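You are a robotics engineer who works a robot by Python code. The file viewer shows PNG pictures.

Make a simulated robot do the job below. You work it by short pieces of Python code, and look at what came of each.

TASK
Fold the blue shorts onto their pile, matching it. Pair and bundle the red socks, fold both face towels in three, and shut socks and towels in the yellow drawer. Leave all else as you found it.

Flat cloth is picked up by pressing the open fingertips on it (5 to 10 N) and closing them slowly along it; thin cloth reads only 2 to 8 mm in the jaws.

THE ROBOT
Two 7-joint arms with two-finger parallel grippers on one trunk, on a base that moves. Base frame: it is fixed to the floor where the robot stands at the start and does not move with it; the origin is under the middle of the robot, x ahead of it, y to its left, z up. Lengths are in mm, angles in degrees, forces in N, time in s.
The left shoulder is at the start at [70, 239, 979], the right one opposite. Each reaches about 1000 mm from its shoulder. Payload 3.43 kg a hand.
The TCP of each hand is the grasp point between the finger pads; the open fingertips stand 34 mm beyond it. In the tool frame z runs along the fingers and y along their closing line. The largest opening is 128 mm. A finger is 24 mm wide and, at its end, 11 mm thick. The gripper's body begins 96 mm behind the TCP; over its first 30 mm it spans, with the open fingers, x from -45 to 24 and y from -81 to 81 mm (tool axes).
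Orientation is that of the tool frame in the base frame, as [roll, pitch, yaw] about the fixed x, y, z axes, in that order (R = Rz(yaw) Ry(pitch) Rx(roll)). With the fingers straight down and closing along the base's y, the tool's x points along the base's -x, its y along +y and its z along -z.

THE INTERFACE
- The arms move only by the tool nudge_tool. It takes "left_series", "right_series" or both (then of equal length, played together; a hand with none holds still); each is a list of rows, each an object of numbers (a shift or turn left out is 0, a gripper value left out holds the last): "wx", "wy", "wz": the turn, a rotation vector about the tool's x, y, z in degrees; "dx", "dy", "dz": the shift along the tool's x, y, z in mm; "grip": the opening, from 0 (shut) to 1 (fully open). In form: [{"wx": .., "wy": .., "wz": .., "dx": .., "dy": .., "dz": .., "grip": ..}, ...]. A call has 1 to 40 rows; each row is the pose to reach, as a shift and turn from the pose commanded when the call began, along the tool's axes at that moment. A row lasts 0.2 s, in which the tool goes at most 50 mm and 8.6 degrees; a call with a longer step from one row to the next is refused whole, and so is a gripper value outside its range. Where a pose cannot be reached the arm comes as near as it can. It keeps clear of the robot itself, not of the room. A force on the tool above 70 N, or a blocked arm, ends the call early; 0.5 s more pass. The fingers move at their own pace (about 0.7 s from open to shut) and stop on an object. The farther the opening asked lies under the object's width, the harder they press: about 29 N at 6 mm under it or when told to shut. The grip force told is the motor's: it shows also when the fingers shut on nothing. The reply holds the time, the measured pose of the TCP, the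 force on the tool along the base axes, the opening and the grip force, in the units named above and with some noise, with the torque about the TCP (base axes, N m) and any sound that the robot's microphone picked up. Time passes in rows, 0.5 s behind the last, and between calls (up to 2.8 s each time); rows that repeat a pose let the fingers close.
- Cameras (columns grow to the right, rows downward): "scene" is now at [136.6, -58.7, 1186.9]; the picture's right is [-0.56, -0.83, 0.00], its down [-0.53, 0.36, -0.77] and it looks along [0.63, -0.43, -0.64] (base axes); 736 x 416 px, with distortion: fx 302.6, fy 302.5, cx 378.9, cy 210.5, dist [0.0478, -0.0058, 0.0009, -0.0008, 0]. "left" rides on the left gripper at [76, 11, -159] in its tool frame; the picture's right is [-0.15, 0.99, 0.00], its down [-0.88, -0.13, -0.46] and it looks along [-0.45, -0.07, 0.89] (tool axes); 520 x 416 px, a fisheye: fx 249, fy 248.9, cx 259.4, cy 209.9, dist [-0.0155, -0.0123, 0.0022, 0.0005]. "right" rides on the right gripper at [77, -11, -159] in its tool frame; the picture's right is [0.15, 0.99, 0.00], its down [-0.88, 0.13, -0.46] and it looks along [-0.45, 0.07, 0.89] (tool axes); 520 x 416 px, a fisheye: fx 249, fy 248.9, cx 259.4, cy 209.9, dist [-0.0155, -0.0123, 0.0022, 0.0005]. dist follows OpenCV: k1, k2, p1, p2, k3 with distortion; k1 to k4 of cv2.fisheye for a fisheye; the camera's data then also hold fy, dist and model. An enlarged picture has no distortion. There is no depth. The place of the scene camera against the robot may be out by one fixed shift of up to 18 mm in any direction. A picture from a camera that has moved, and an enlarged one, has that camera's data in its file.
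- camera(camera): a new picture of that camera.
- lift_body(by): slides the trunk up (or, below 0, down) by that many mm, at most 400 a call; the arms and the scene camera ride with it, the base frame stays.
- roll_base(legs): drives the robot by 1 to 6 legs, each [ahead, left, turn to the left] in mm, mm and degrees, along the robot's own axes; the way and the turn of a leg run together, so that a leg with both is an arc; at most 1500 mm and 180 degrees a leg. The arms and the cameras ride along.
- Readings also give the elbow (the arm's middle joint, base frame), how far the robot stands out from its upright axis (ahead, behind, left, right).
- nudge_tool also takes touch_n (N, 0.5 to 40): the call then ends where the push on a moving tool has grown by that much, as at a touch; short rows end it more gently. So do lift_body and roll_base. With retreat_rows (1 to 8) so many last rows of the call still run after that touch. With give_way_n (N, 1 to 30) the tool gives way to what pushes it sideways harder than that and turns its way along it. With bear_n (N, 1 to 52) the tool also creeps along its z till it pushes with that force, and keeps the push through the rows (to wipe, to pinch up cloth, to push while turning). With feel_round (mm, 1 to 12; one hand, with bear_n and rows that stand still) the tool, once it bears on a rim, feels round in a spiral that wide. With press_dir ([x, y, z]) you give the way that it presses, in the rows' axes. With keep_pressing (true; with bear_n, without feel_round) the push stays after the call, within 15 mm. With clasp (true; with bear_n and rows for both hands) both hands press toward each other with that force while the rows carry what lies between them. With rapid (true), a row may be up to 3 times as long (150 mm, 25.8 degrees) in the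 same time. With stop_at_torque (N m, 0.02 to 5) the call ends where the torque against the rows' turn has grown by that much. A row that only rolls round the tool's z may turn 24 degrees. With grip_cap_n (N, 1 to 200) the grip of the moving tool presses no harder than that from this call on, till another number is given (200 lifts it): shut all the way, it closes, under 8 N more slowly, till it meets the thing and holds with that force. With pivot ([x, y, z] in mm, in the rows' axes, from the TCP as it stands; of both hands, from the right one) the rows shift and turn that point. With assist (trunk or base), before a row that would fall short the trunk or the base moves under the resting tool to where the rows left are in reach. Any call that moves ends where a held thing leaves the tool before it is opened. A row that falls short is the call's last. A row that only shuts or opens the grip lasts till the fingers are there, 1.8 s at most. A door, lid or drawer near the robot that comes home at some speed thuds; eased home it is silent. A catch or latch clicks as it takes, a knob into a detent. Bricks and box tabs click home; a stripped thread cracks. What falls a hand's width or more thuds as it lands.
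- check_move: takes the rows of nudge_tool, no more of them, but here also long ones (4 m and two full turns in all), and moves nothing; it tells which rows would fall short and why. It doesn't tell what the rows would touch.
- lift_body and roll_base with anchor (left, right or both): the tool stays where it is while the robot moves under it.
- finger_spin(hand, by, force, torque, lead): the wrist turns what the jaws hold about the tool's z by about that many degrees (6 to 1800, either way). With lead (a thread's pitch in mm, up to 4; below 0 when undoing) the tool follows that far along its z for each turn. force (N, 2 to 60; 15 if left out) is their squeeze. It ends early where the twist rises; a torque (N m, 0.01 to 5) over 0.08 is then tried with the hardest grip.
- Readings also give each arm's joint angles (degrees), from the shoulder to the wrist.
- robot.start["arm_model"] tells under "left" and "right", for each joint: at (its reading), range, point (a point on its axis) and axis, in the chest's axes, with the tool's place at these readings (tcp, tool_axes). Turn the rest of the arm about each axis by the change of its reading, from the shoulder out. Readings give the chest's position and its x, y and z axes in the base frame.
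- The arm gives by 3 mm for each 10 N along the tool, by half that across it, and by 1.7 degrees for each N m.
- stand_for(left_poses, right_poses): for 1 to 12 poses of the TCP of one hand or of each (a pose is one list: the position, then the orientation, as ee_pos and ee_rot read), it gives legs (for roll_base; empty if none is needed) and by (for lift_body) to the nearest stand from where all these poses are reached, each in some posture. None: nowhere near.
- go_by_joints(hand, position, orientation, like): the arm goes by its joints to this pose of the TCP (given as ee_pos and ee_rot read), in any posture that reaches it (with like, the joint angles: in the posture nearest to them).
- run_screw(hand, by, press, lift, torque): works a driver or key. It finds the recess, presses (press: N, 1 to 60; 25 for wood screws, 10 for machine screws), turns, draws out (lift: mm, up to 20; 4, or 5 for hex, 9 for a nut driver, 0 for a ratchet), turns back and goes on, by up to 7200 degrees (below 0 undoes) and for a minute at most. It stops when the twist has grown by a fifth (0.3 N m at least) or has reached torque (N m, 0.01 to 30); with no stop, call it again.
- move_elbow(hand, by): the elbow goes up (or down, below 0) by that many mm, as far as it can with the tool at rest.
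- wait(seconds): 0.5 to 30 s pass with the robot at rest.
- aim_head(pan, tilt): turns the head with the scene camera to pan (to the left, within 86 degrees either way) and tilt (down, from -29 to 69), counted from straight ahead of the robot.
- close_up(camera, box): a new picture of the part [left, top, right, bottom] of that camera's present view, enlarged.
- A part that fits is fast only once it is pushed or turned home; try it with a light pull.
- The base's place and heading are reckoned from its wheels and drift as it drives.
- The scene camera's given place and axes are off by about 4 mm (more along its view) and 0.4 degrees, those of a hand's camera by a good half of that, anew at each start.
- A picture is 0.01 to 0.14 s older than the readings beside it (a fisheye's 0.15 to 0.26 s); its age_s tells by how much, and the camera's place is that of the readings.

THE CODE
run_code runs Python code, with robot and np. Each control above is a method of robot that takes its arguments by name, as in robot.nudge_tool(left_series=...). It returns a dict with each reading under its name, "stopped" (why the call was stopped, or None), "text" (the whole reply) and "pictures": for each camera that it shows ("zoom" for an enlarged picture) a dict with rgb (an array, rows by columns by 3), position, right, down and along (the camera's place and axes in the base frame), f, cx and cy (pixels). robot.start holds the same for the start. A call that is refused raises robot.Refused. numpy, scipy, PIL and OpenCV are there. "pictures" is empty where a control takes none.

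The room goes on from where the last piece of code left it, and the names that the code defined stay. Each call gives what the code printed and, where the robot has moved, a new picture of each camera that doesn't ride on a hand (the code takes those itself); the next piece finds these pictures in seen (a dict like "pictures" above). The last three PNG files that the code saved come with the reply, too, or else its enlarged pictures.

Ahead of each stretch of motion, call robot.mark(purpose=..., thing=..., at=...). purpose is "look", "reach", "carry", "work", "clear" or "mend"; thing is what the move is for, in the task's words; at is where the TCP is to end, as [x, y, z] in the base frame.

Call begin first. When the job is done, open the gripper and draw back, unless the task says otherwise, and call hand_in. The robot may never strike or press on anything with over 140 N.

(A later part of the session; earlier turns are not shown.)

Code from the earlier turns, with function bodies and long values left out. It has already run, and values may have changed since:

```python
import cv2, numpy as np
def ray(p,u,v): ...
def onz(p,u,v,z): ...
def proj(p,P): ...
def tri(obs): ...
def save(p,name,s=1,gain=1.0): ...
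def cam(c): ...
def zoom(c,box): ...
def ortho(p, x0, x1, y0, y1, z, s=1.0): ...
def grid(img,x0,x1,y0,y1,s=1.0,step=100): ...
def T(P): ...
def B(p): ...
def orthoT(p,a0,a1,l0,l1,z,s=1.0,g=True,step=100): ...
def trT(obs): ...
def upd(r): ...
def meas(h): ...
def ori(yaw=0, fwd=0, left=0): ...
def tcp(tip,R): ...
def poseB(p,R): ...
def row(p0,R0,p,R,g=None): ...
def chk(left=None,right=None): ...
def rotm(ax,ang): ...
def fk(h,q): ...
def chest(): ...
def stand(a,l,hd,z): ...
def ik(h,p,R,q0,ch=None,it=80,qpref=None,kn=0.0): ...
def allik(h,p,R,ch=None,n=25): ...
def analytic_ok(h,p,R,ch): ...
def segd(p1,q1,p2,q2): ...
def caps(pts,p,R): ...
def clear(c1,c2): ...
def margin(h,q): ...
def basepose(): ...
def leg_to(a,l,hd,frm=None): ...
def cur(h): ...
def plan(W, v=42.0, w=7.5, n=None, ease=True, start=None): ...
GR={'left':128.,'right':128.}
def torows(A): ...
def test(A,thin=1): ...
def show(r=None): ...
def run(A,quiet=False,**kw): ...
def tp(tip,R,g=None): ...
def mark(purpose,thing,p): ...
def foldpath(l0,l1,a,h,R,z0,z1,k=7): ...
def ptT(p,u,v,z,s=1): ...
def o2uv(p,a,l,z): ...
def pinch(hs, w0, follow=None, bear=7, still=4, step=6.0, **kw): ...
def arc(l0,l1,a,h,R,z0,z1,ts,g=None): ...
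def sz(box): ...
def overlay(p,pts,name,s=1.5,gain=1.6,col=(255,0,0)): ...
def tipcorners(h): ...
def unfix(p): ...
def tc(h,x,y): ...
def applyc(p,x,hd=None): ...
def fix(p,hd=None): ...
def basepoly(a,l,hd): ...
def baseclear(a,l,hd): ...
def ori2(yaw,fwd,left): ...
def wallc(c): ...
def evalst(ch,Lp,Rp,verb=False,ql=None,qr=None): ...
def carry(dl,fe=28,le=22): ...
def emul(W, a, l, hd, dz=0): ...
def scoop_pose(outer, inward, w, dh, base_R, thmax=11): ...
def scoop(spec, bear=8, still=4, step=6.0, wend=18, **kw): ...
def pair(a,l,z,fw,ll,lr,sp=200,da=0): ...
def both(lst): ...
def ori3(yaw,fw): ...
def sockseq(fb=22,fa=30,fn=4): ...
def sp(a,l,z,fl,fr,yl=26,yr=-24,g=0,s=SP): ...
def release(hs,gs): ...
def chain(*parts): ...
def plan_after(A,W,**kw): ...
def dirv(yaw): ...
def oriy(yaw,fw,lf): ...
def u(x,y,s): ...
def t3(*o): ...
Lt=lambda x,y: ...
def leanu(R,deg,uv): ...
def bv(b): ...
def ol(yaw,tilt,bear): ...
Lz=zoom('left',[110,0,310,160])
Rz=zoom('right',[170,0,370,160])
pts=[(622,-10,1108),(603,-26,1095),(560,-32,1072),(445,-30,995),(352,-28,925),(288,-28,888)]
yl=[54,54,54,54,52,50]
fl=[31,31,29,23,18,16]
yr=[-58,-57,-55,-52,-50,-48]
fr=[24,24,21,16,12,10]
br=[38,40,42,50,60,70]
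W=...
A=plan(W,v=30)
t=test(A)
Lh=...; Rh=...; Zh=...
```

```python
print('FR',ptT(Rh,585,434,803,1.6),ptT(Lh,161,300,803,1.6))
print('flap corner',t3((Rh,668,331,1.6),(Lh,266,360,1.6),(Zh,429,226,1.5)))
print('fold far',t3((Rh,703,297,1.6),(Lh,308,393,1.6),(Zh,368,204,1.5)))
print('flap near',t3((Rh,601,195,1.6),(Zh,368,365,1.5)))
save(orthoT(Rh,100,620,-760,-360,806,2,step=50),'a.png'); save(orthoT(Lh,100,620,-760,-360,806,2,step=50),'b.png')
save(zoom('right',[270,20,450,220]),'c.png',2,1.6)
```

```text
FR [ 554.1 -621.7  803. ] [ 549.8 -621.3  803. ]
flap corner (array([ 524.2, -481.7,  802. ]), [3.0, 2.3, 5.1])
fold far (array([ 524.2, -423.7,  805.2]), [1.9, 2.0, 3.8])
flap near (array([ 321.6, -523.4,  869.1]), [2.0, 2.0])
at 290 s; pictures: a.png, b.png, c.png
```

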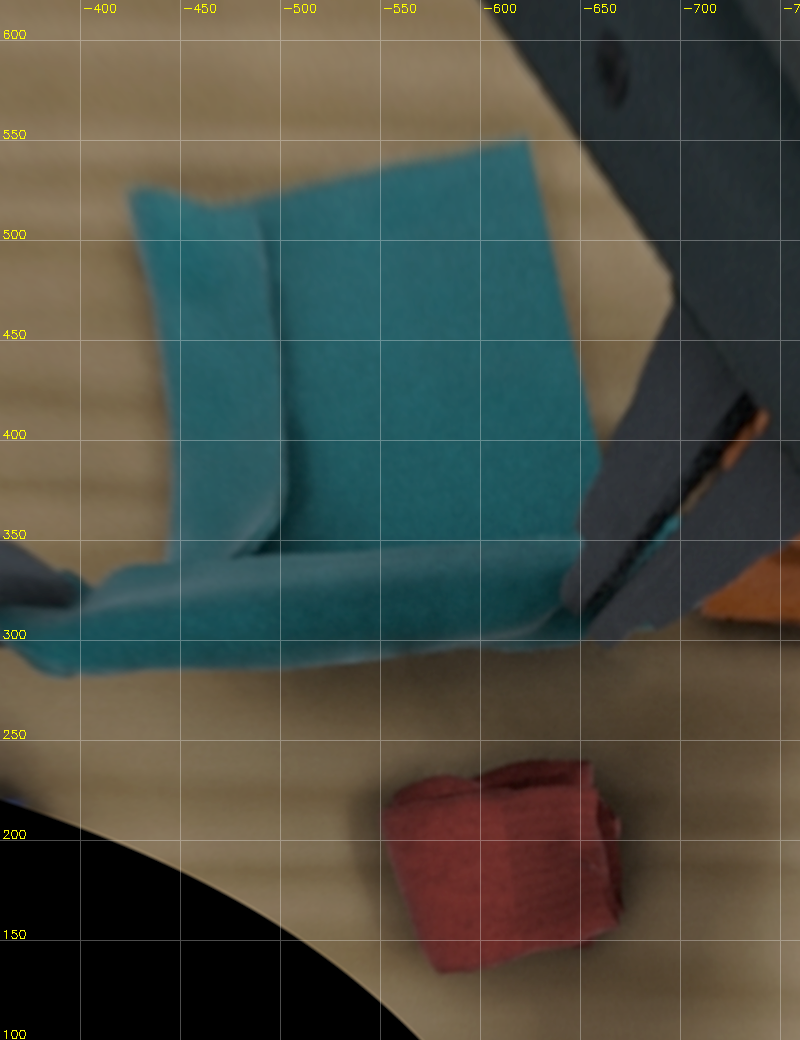

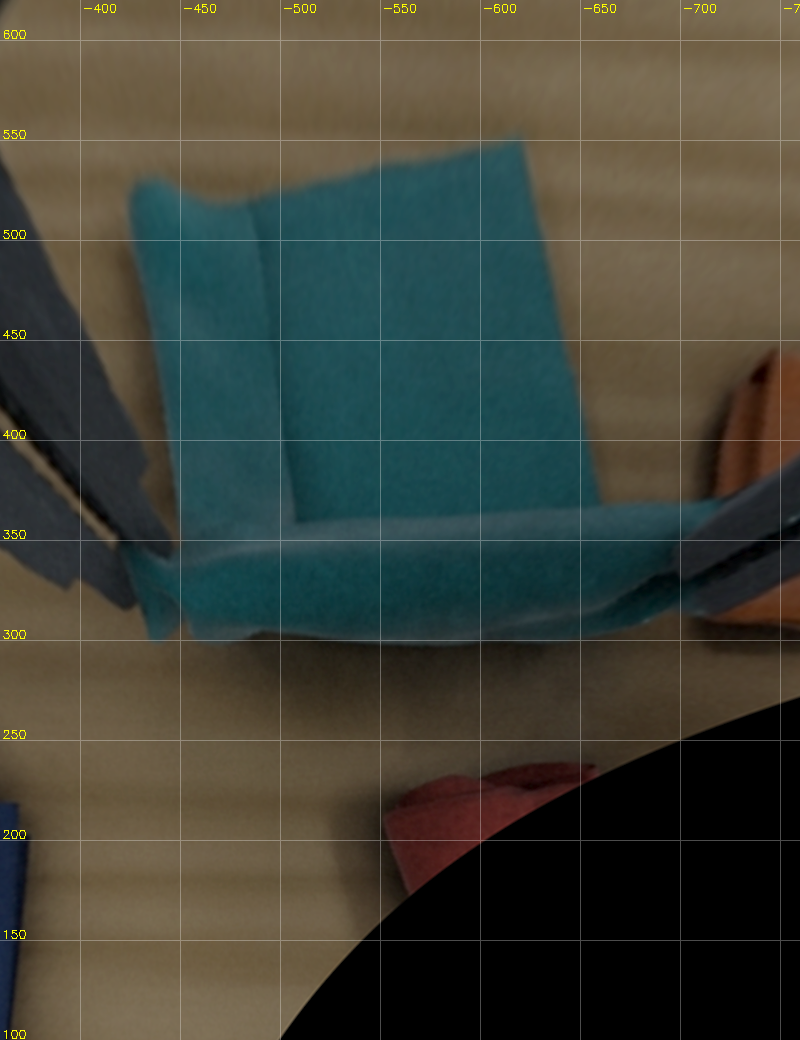

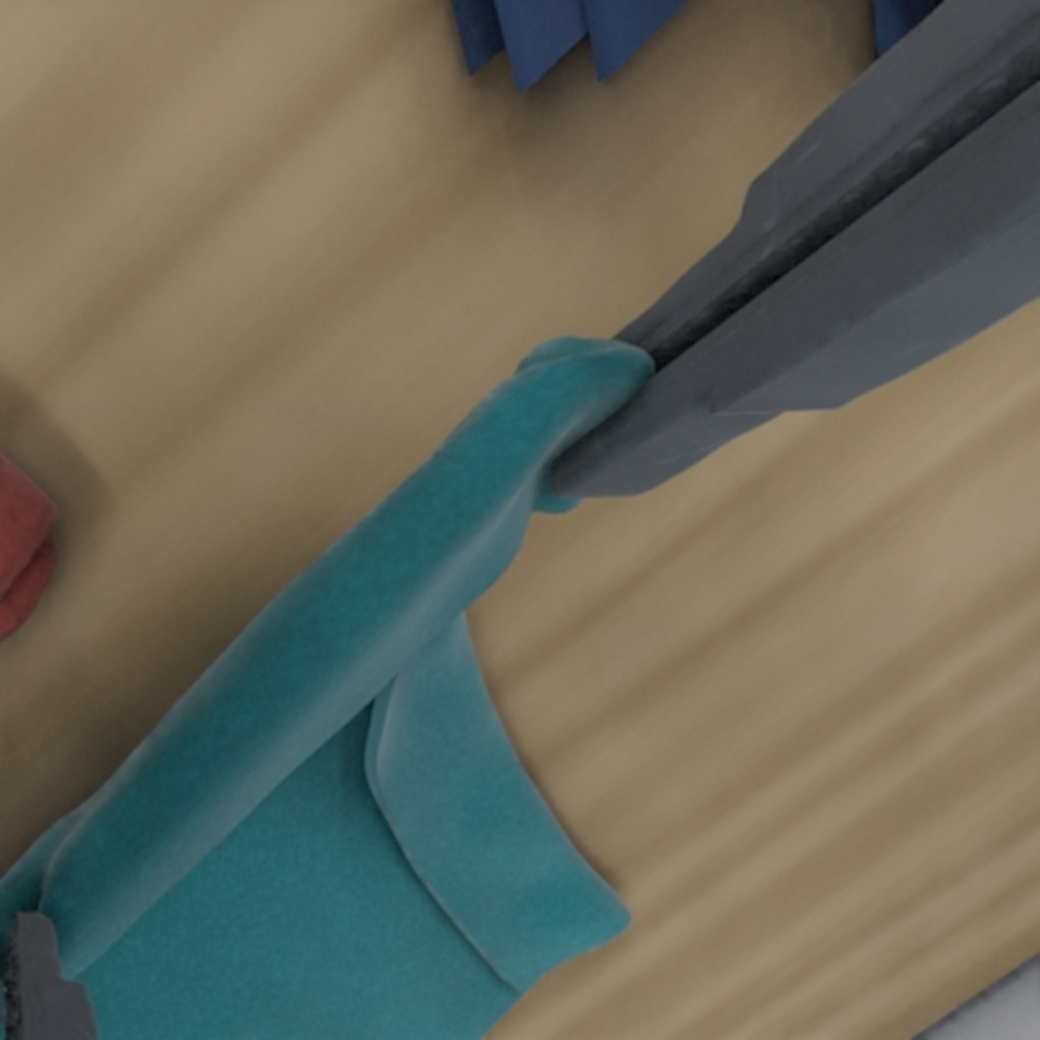

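```python
uT=-bv(12); vT=bv(102); FRt=np.array([552,-621,0.])
fin=FRt+157*uT+24*vT; print(fin)
W={'left':[tp([296,-458,888],ol(48,20,4),0),tp([304,-460,880],ol(44,24,2),0),tp([308,-460,874],ol(40,27,0),0)],
   'right':[tp([338,-646,880],ol(-44,12,100),0),tp([382,-633,856],ol(-38,16,125),0),tp([fin[0],fin[1],819],ol(-33,20,140),0)]}
for a,b in zip(W['left'],W['right']): print(np.linalg.norm((a[0]+34*a[1][:,2])-(b[0]+34*b[1][:,2])))
A=plan(W,v=24); t=test(A); print(len(A['left']),t,np.array(evalst(chest(),W['left'],W['right'],True)))
for yaw,fw in [(12,0),(12,-10),(12,12)]:
    Wr=[tp([492,-478,810],ori3(yaw,fw),30),tp([465,-365,810],oriy(yaw,fw,-0),0),tp([465,-365,810],oriy(yaw,fw,-20),0)]
    print(yaw,fw,np.array(evalst(chest(),[W['left'][-1]]*3,Wr,True)))
```

```text
[ 393.4 -630.2    0. ]
192.80041493731284
191.28251357612385
198.19642947957288
[ 64.  32. -70. 124.  56. -97. 106.] 0 [  79.   38.  -87.  119. -100.   79.  -32.] 0 79 112 [  21. -194. 1055.] [  399. -1036.  1145.]
[ 60.  32. -68. 125.  50. -96. 100.] 0 [ 77.  38. -87. 105. -92.  74. -53.] 0 89 115 [   9. -197. 1032.] [  398. -1030.  1136.]
[ 57.  33. -66. 126.  46. -94.  95.] 0 [ 75.  36. -88.  95. -86.  73. -67.] 0 106 116 [  -4. -198. 1015.] [  396. -1018.  1116.]
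9 every row is in reach [  0.   78.9  17.5 111.9]
[ 57.  33. -66. 126.  46. -94.  95.] 0 [  83.    4.  -99.   54.  -90.   78. -118.] 0 74 116 [  -4. -198. 1016.] [ 371. -785. 1153.]
[ 56.  33. -66. 126.  46. -94.  95.] 0 [  79.  -21.  -93.    4.  -92.   80. -140.] 63 33 117 [  -5. -199. 1015.] [ 255. -634. 1136.]
[ 56.  33. -66. 126.  46. -94.  95.] 0 [  80.  -15. -100.   21.  -99.   95. -123.] 166 47 117 [  -5. -199. 1014.] [ 289. -666. 1139.]
12 0 [166.4  32.6   2.  116. ]
[ 57.  33. -66. 126.  46. -94.  95.] 0 [  80.   -3.  -94.   33.  -85.   86. -133.] 0 110 116 [  -4. -198. 1016.] [ 344. -738. 1137.]
[ 56.  33. -66. 126.  46. -94.  95.] 0 [  80.  -14.  -92.   21.  -86.   87. -132.] 56 57 117 [  -5. -199. 1015.] [ 295. -672. 1138.]
[ 56.  33. -66. 126.  46. -94.  95.] 0 [  80.  -21.  -99.    4.  -93.   99. -135.] 171 38 117 [  -5. -199. 1014.] [ 256. -634. 1140.]
12 -10 [171.2  38.2   2.  116. ]
[ 57.  33. -66. 126.  46. -94.  95.] 0 [  85.    8. -104.   70. -102.   72. -102.] 0 37 116 [  -4. -198. 1016.] [ 383. -811. 1164.]
[ 56.  33. -66. 126.  46. -94.  95.] 0 [  83.  -10. -103.   44.  -98.   72. -110.] 0 36 117 [  -5. -199. 1015.] [ 314. -692. 1151.]
[ 56.  33. -66. 126.  46. -94.  95.] 0 [  79.  -19. -104.   21. -106.   89. -119.] 120 8 117 [  -5. -199. 1014.] [ 264. -643. 1130.]
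12 12 [120.1   8.    3.6 116. ]
at 290 s; pictures: scene
```

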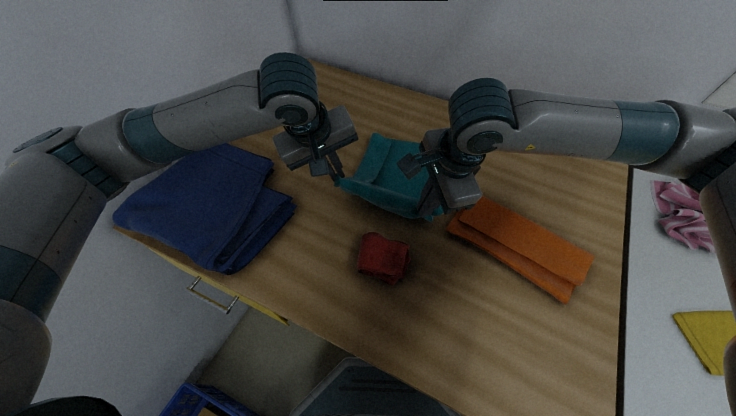

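```python
mark('work','teal face towel',tcp([fin[0],fin[1],819],ol(-33,20,140))); run(A)
Lh=cam('left');Rh=cam('right'); Zh=sz([320,70,540,260])
save(Lh,'a.png',1.6,1.6); save(orthoT(Rh,230,620,-760,-360,808,2,step=50),'b.png'); save(Zh,'c.png',1.5,1.7)
```

```text
t 291.9 stopped: None left joints allow a turn about the tool's z of: [320.0, -100.0] right joints allow a turn about the tool's z of: [240.0, -100.0]
  left tip [ 309.  -461.3  872.8] z [ 46.   0. -89.] y [-57.  76. -29.] F [ 2.3 -3.7 -1.2] w 4.2 29.1 q [ 61.  35. -72. 127.  47. -91.  99.] elb [  -1. -188. 1042.]
  right tip [ 393.1 -628.3  815.9] z [-27.  23. -94.] y [55. 83.  5.] F [-1.8  1.6  1.4] w 4.2 4.8 q [ 67.  35. -76.  96. -92.  81. -66.] elb [  383. -1021.  1072.]
at 292 s; pictures: scene, a.png, b.png, c.png
```

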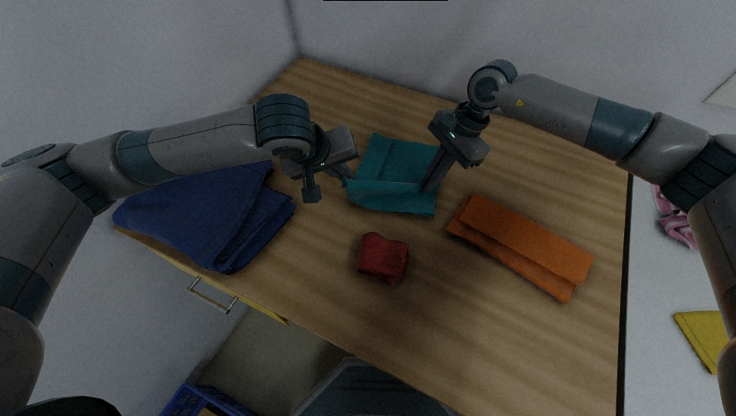

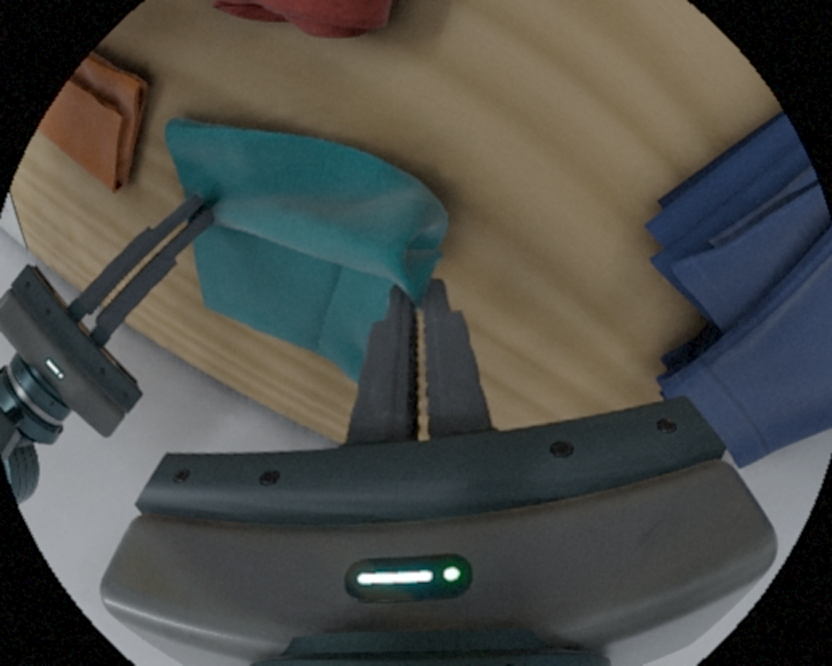

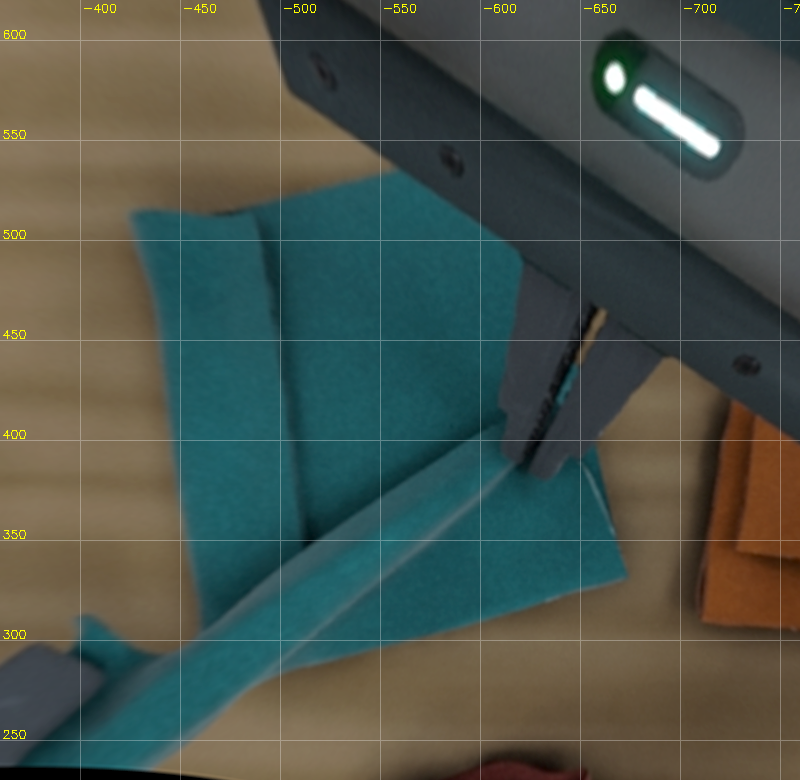

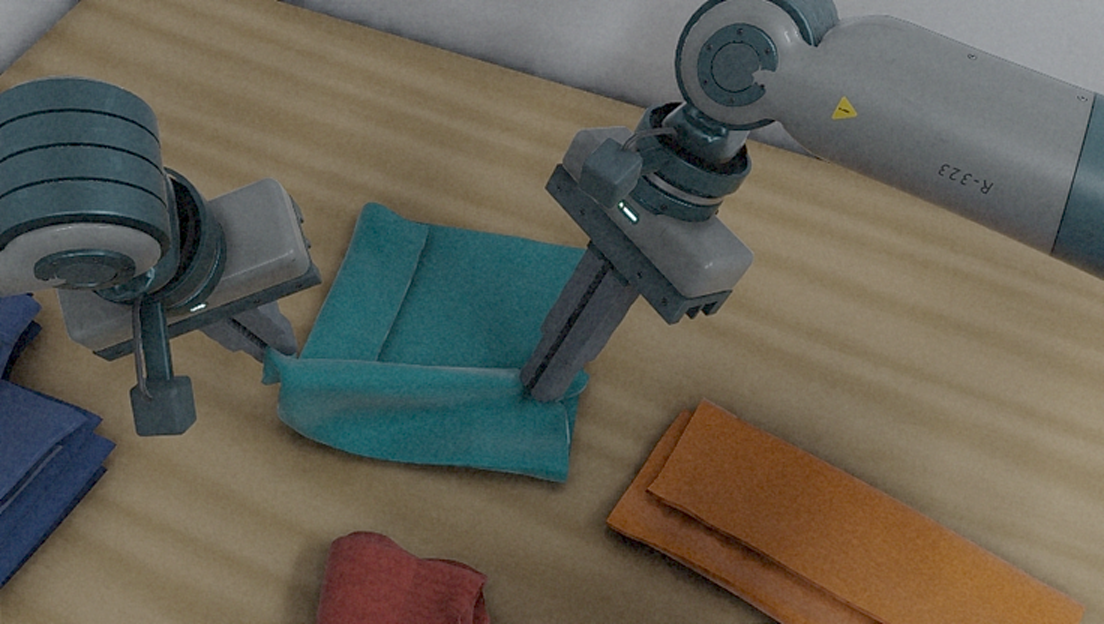

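```python
p,R=cur('right'); p=meas('right')[0]+[1,-1,1]
A0={'right':[(p,R,14),(p,R,26),(p+[2,-2,4],R,None),(p+[5,-3,16],R,None)]}
Rf=oriy(8,4,7)
eF=np.array([452,-497,0.])
W={'right':[tp([415,-600,858],ol(-18,12,120),30),tp([448,-510,852],Rf,32),tp([449,-488,834],Rf,32)]}
A=chain(A0,plan_after(A0,W,v=30)); t=test(A); print(len(A['right']),t)
if t.startswith('every'):
    mark('mend','teal face towel',[449,-488,845]); run(A)
    Lh=cam('left');Rh=cam('right'); Zh=sz([320,70,540,260])
    save(Lh,'a.png',1.6,1.6); save(Rh,'b.png',1.8,1.6); save(Zh,'c.png',1.5,1.7)
```

```text
15 every row is in reach
t 295.4 stopped: None right joints allow a turn about the tool's z of: [300.0, -70.0]
  left tip [ 308.3 -459.9  873. ] z [ 46.   0. -89.] y [-57.  76. -29.] F [ 0.3 -0.6  0.1] w 4.2 28.9 q [ 61.  35. -72. 127.  48. -91.  99.] elb [  -2. -187. 1042.]
  right tip [ 449.5 -487.2  830.8] z [  5.  13. -99.] y [-14.  98.  12.] F [ 0.4 -0.8  0. ] w 29.4 0.1 q [  76.   14.  -84.   79. -106.   82. -100.] elb [ 388. -861. 1113.]
at 295 s; pictures: scene, a.png, b.png, c.png
```

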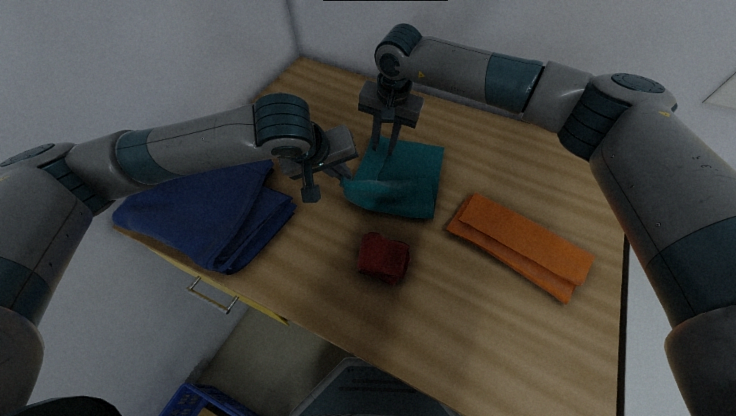

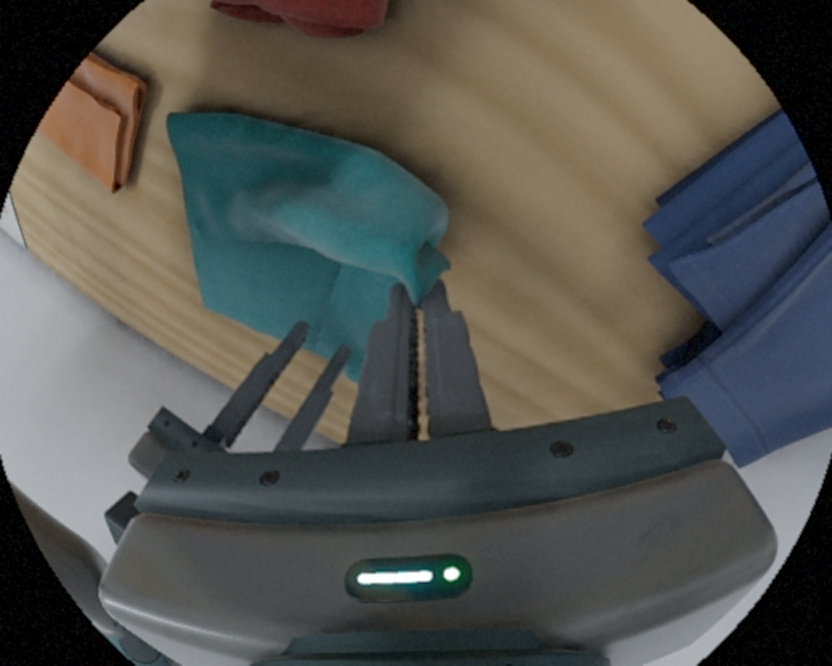

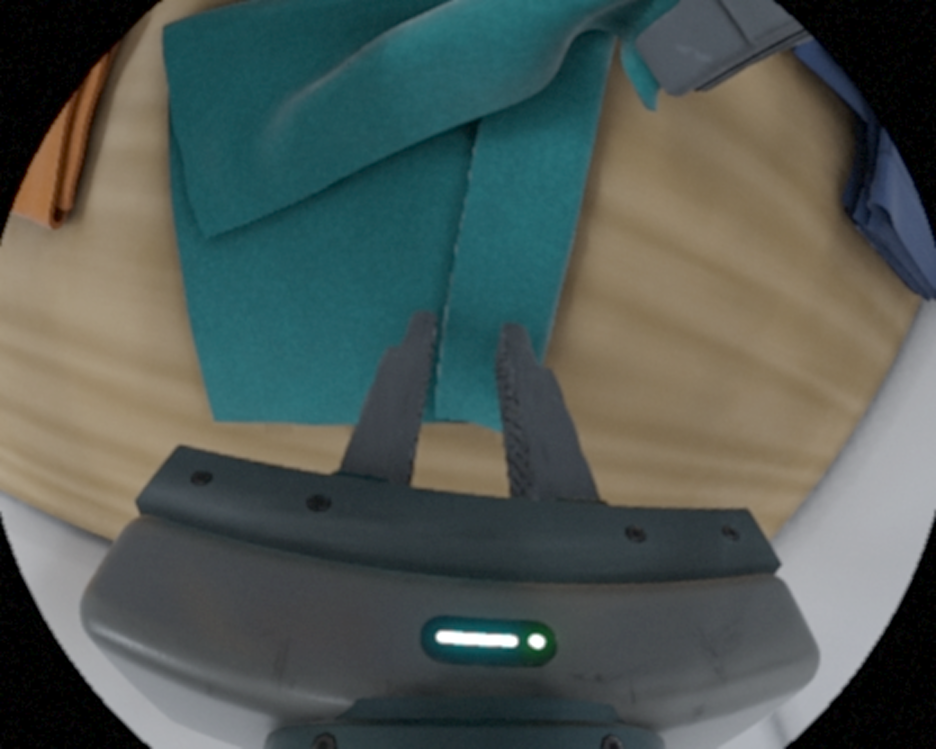

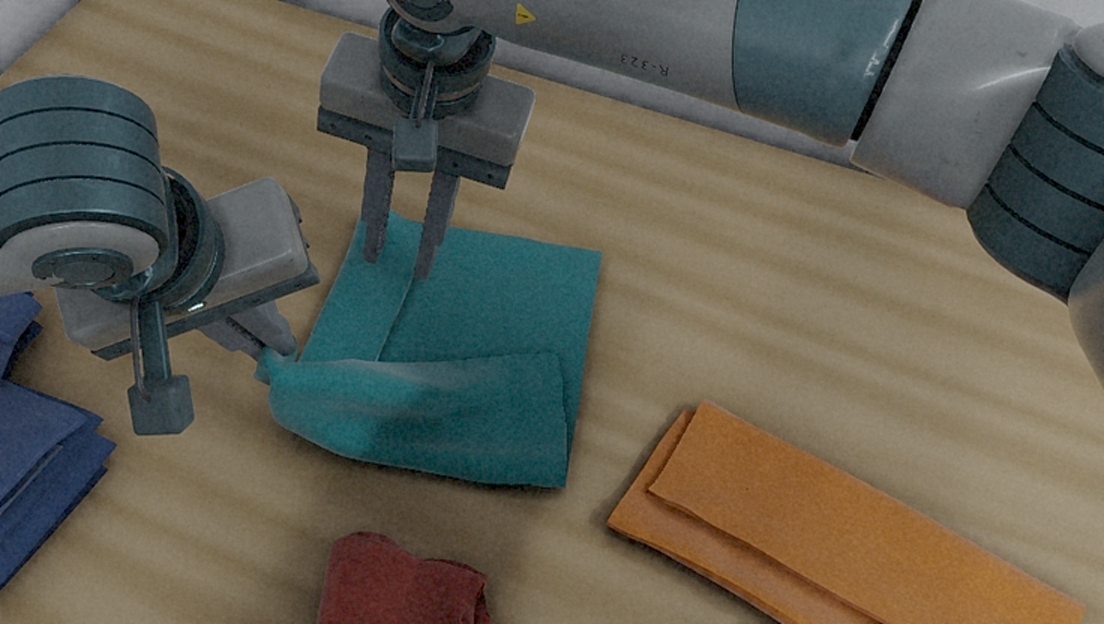

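```python
e1=ptT(Rh,445,300,807,1.8); e2=ptT(Rh,438,380,807,1.8); print(e1,e2,t3((Rh,435,420,1.8),(Zh,429,227,1.5)))
Rb=ori3(10,3); inw=dirv(10)
ed=e1+(e2-e1)*(450-e1[0])/(e2[0]-e1[0]); print(ed)
o=ed-inw*4; o[2]=812
p,R=scoop_pose(o,inw,30,0.8,Rb); GR['right']=30
A=plan({'right':[(p,R,30)]},v=14); print(test(A))
run(A,quiet=True)
scoop({'right':(inw,30,0.8,Rb)},bear=5,still=3,step=6,wend=13)
save(zoom('right',[190,120,330,232]),'a.png',1.4,1.6); save(sz([360,110,450,180]),'b.png',1.4,1.7)
```

```text
[ 443.5 -497.2  807. ] [ 489.7 -488.5  807. ] (array([ 501.5, -487.3,  827.1]), [1.0, 1.0])
[ 450.  -495.9  807. ]
every row is in reach
t 298.7 stopped: None right joints allow a turn about the tool's z of: [300.0, -70.0]
  left tip [ 308.2 -459.9  873. ] z [ 46.   0. -89.] y [-57.  76. -29.] F [-0.  -0.5  0.1] w 4.2 29.2 q [ 61.  35. -72. 127.  48. -91.  99.] elb [  -2. -187. 1042.]
  right tip [ 446.8 -474.2  806.1] z [   4.    7. -100.] y [-17.  98.   6.] F [ 1.4 -1.9  4.5] w 4.2 29.2 q [  76.   10.  -86.   72. -106.   82. -104.] elb [ 377. -829. 1106.]
at 299 s; pictures: scene, a.png, b.png
```

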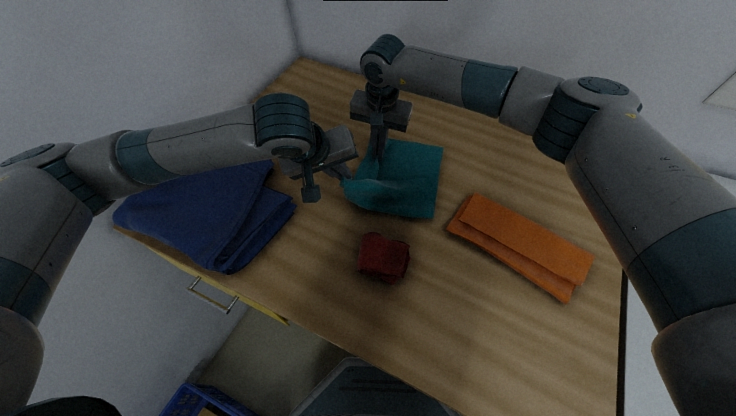

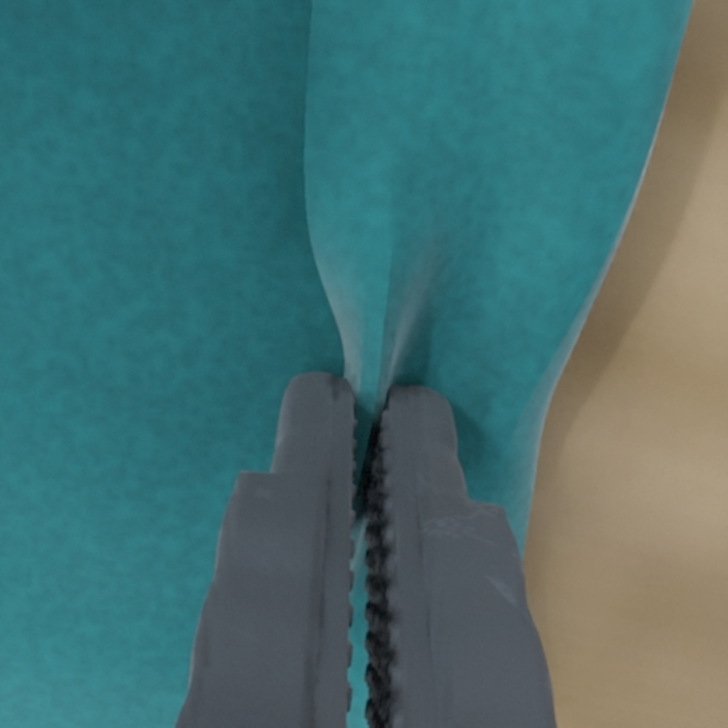

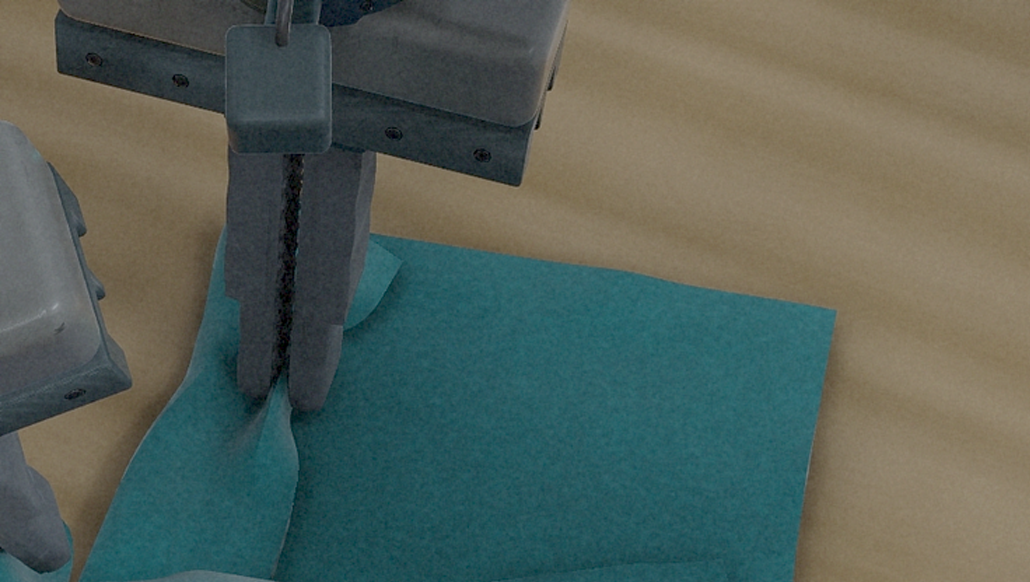

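```python
GR['right']=0
t0=meas('right')[0]+34*meas('right')[1][:,2]; v=dirv(10)
W={'right':[tp([*(t0+v*d)[:2],z],oriy(10,6,lf),0) for d,z,lf in [(6,824,5),(32,840,8),(60,832,11),(78,814,13)]]}
A=plan(W,v=20); t=test(A); print(len(A['right']),t,np.array(evalst(chest(),[cur('left')]*4,W['right'])))
if t.startswith('every'):
    mark('mend','teal face towel',W['right'][-1][0]); run(A)
    Lh=cam('left');Rh=cam('right'); Zh=sz([320,70,540,260])
    save(Lh,'a.png',1.6,1.6); save(Rh,'b.png',1.8,1.6); save(Zh,'c.png',1.5,1.7)
```

```text
7 every row is in reach [  0.    9.3  18.  115.5]
t 300.6 stopped: None right joints allow a turn about the tool's z of: [300.0, -70.0]
  left tip [ 308.2 -459.6  873. ] z [ 46.   0. -89.] y [-57.  76. -29.] F [ 0.3 -0.7  0. ] w 4.2 29.0 q [ 61.  35. -72. 127.  48. -91.  99.] elb [  -2. -187. 1042.]
  right tip [ 432.7 -396.6  812.6] z [  6.  24. -97.] y [-18.  96.  23.] F [ 1.2 -2.3  1. ] w 4.2 28.8 q [  74.    6.  -85.   69. -109.   74. -102.] elb [ 363. -798. 1098.]
at 301 s; pictures: scene, a.png, b.png, c.png
```

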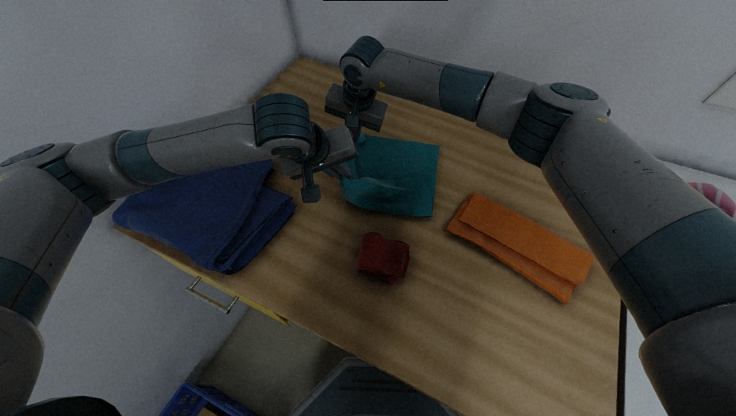

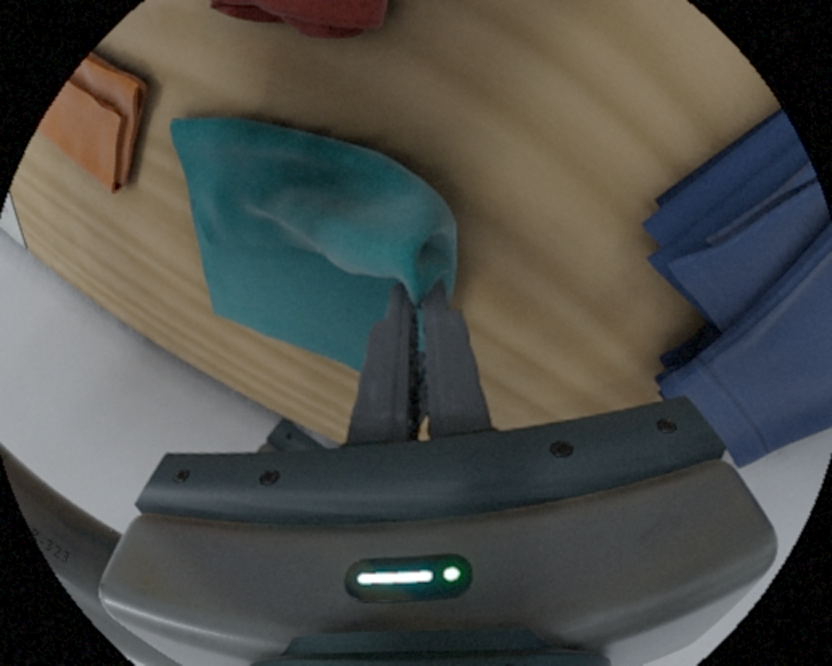

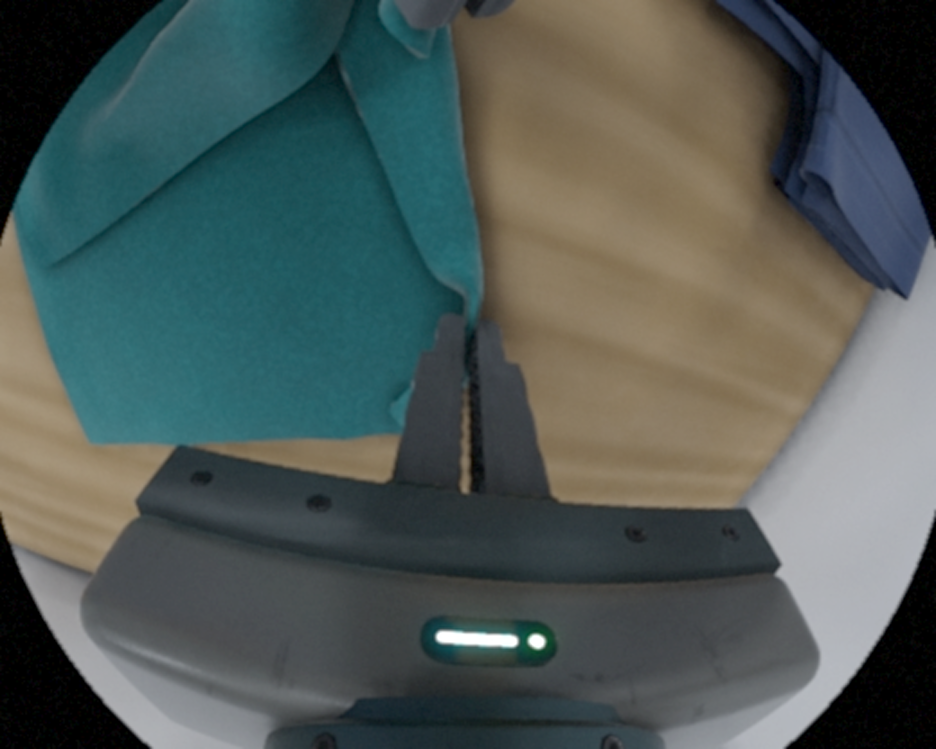

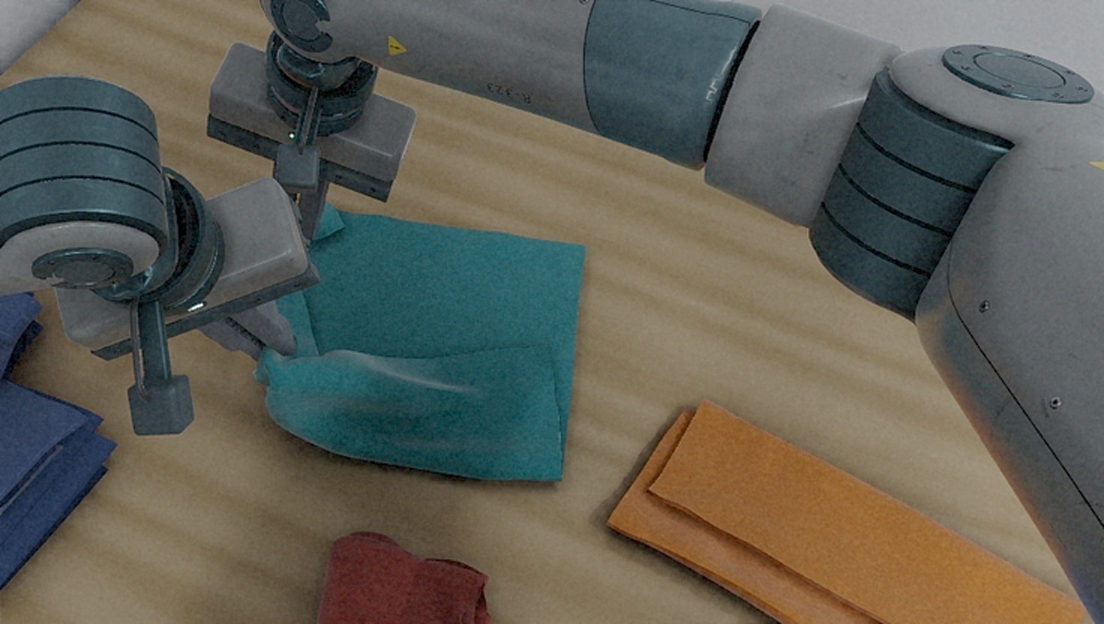

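```python
W={'left':[tp([268,-448,895],ol(44,16,0),0),tp([228,-425,922],ol(48,6,0),0)],
   'right':[tp([442,-398,862],oriy(10,8,14),0),tp([458,-396,915],oriy(10,10,16),0)]}
A=plan(W,v=22); t=test(A); print(len(A['right']),t,np.array(evalst(chest(),W['left'],W['right'],True)))
if t.startswith('every'):
    mark('mend','teal face towel',W['right'][-1][0]); run(A)
    Lh=cam('left');Rh=cam('right'); Zh=sz([300,70,520,260])
    save(Lh,'a.png',1.6,1.6); save(Rh,'b.png',1.8,1.6); save(Zh,'c.png',1.5,1.7)
```

```text
[ 67.  36. -72. 126.  63. -96. 103.] 0 [ 86.   7. -98.  72. -97.  65. -99.] 0 17 93 [  10. -175. 1078.] [ 381. -800. 1178.]
[ 76.  39. -75. 124.  78. -98. 107.] 0 [ 90.   9. -97.  74. -95.  66. -99.] 0 39 74 [   4. -156. 1129.] [ 386. -811. 1208.]
7 every row is in reach [ 0.  17.1 17.  73.8]
t 302.6 stopped: None left joints allow a turn about the tool's z of: [280.0, -70.0] right joints allow a turn about the tool's z of: [300.0, -70.0]
  left tip [ 230.9 -423.2  922.4] z [ 12.  -0. -99.] y [-74.  67.  -9.] F [10.5  2.2 -0.6] w 4.2 29.3 q [ 74.  39. -73. 125.  77. -99. 107.] elb [   0. -158. 1124.]
  right tip [ 452.6 -394.6  913.8] z [ 10.  30. -95.] y [-19.  94.  27.] F [-9.6 -3.6 -1. ] w 4.2 28.7 q [  81.    8.  -81.   74. -106.   77. -101.] elb [ 380. -813. 1151.]
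at 303 s; pictures: scene, a.png, b.png, c.png
```

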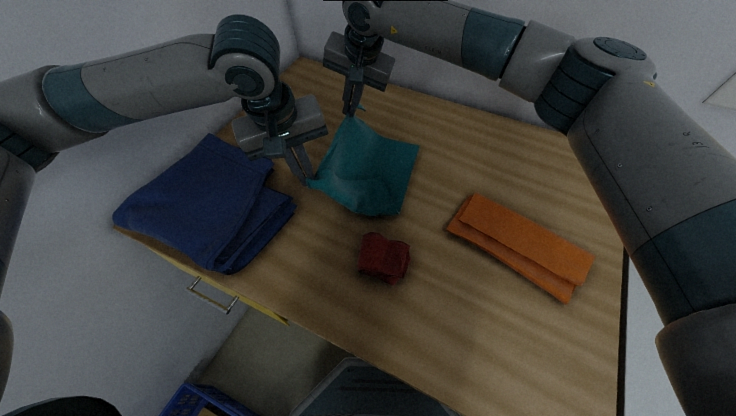

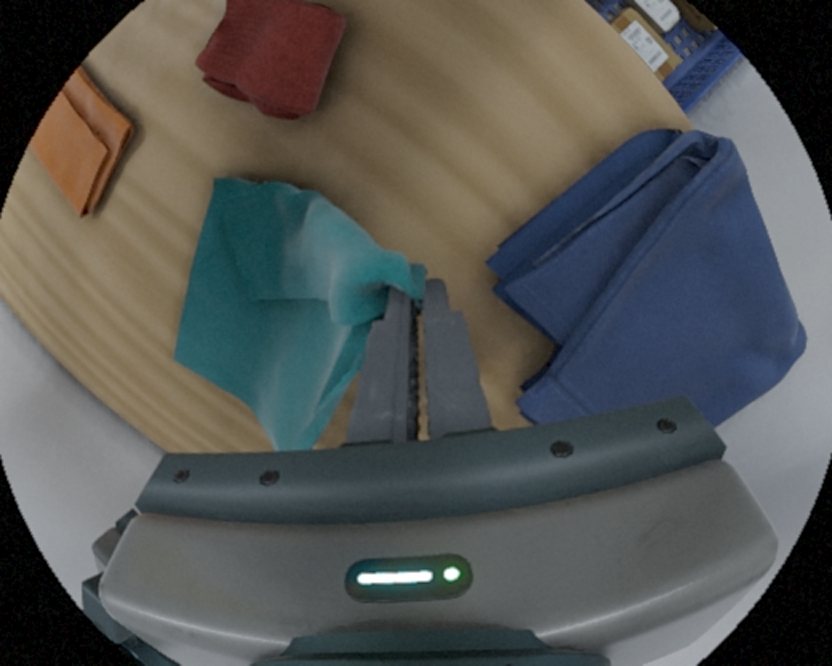

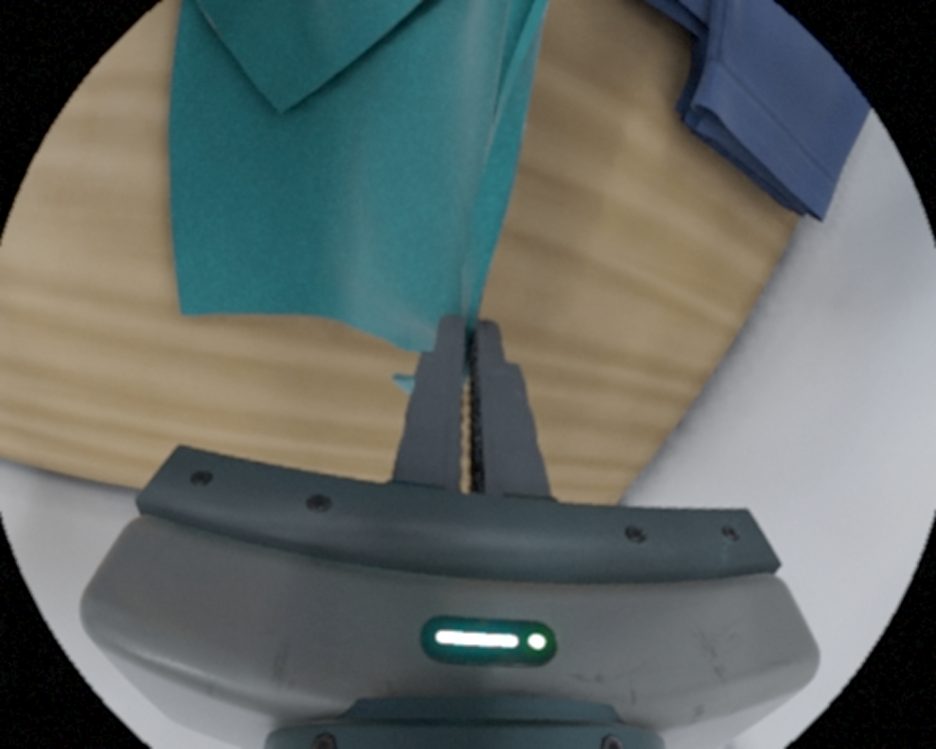

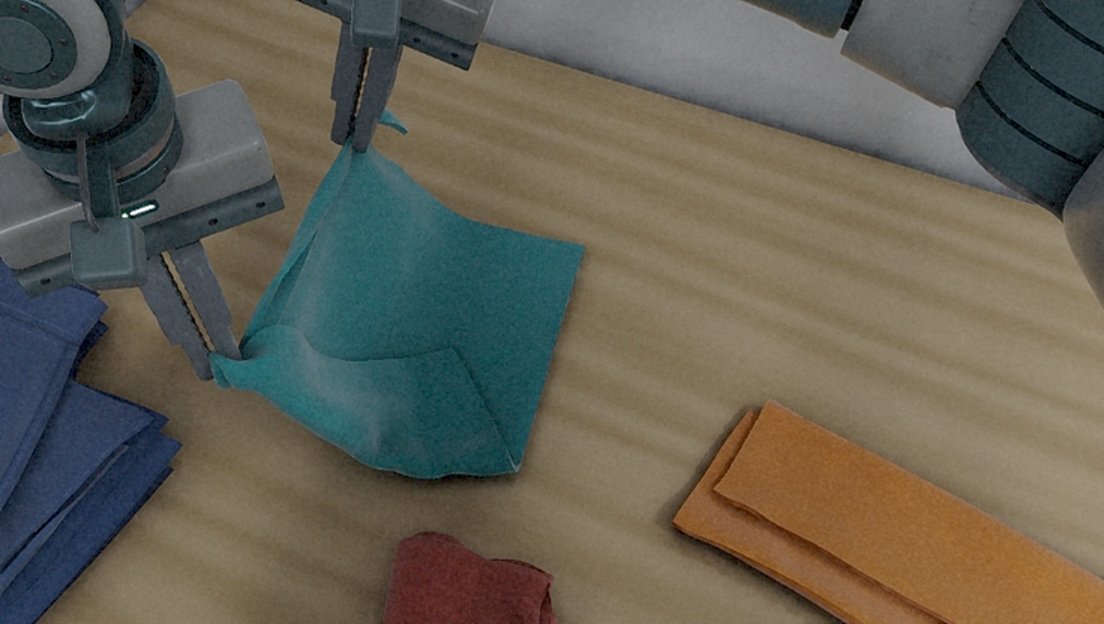

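```python
save(sz([325,135,405,215]),'a.png',2,1.8); save(zoom('right',[200,0,360,128]),'b.png',1.8,1.7); save(zoom('left',[170,130,300,234]),'c.png',1.8,1.7)
```

```text
at 303 s; pictures: a.png, b.png, c.png
```

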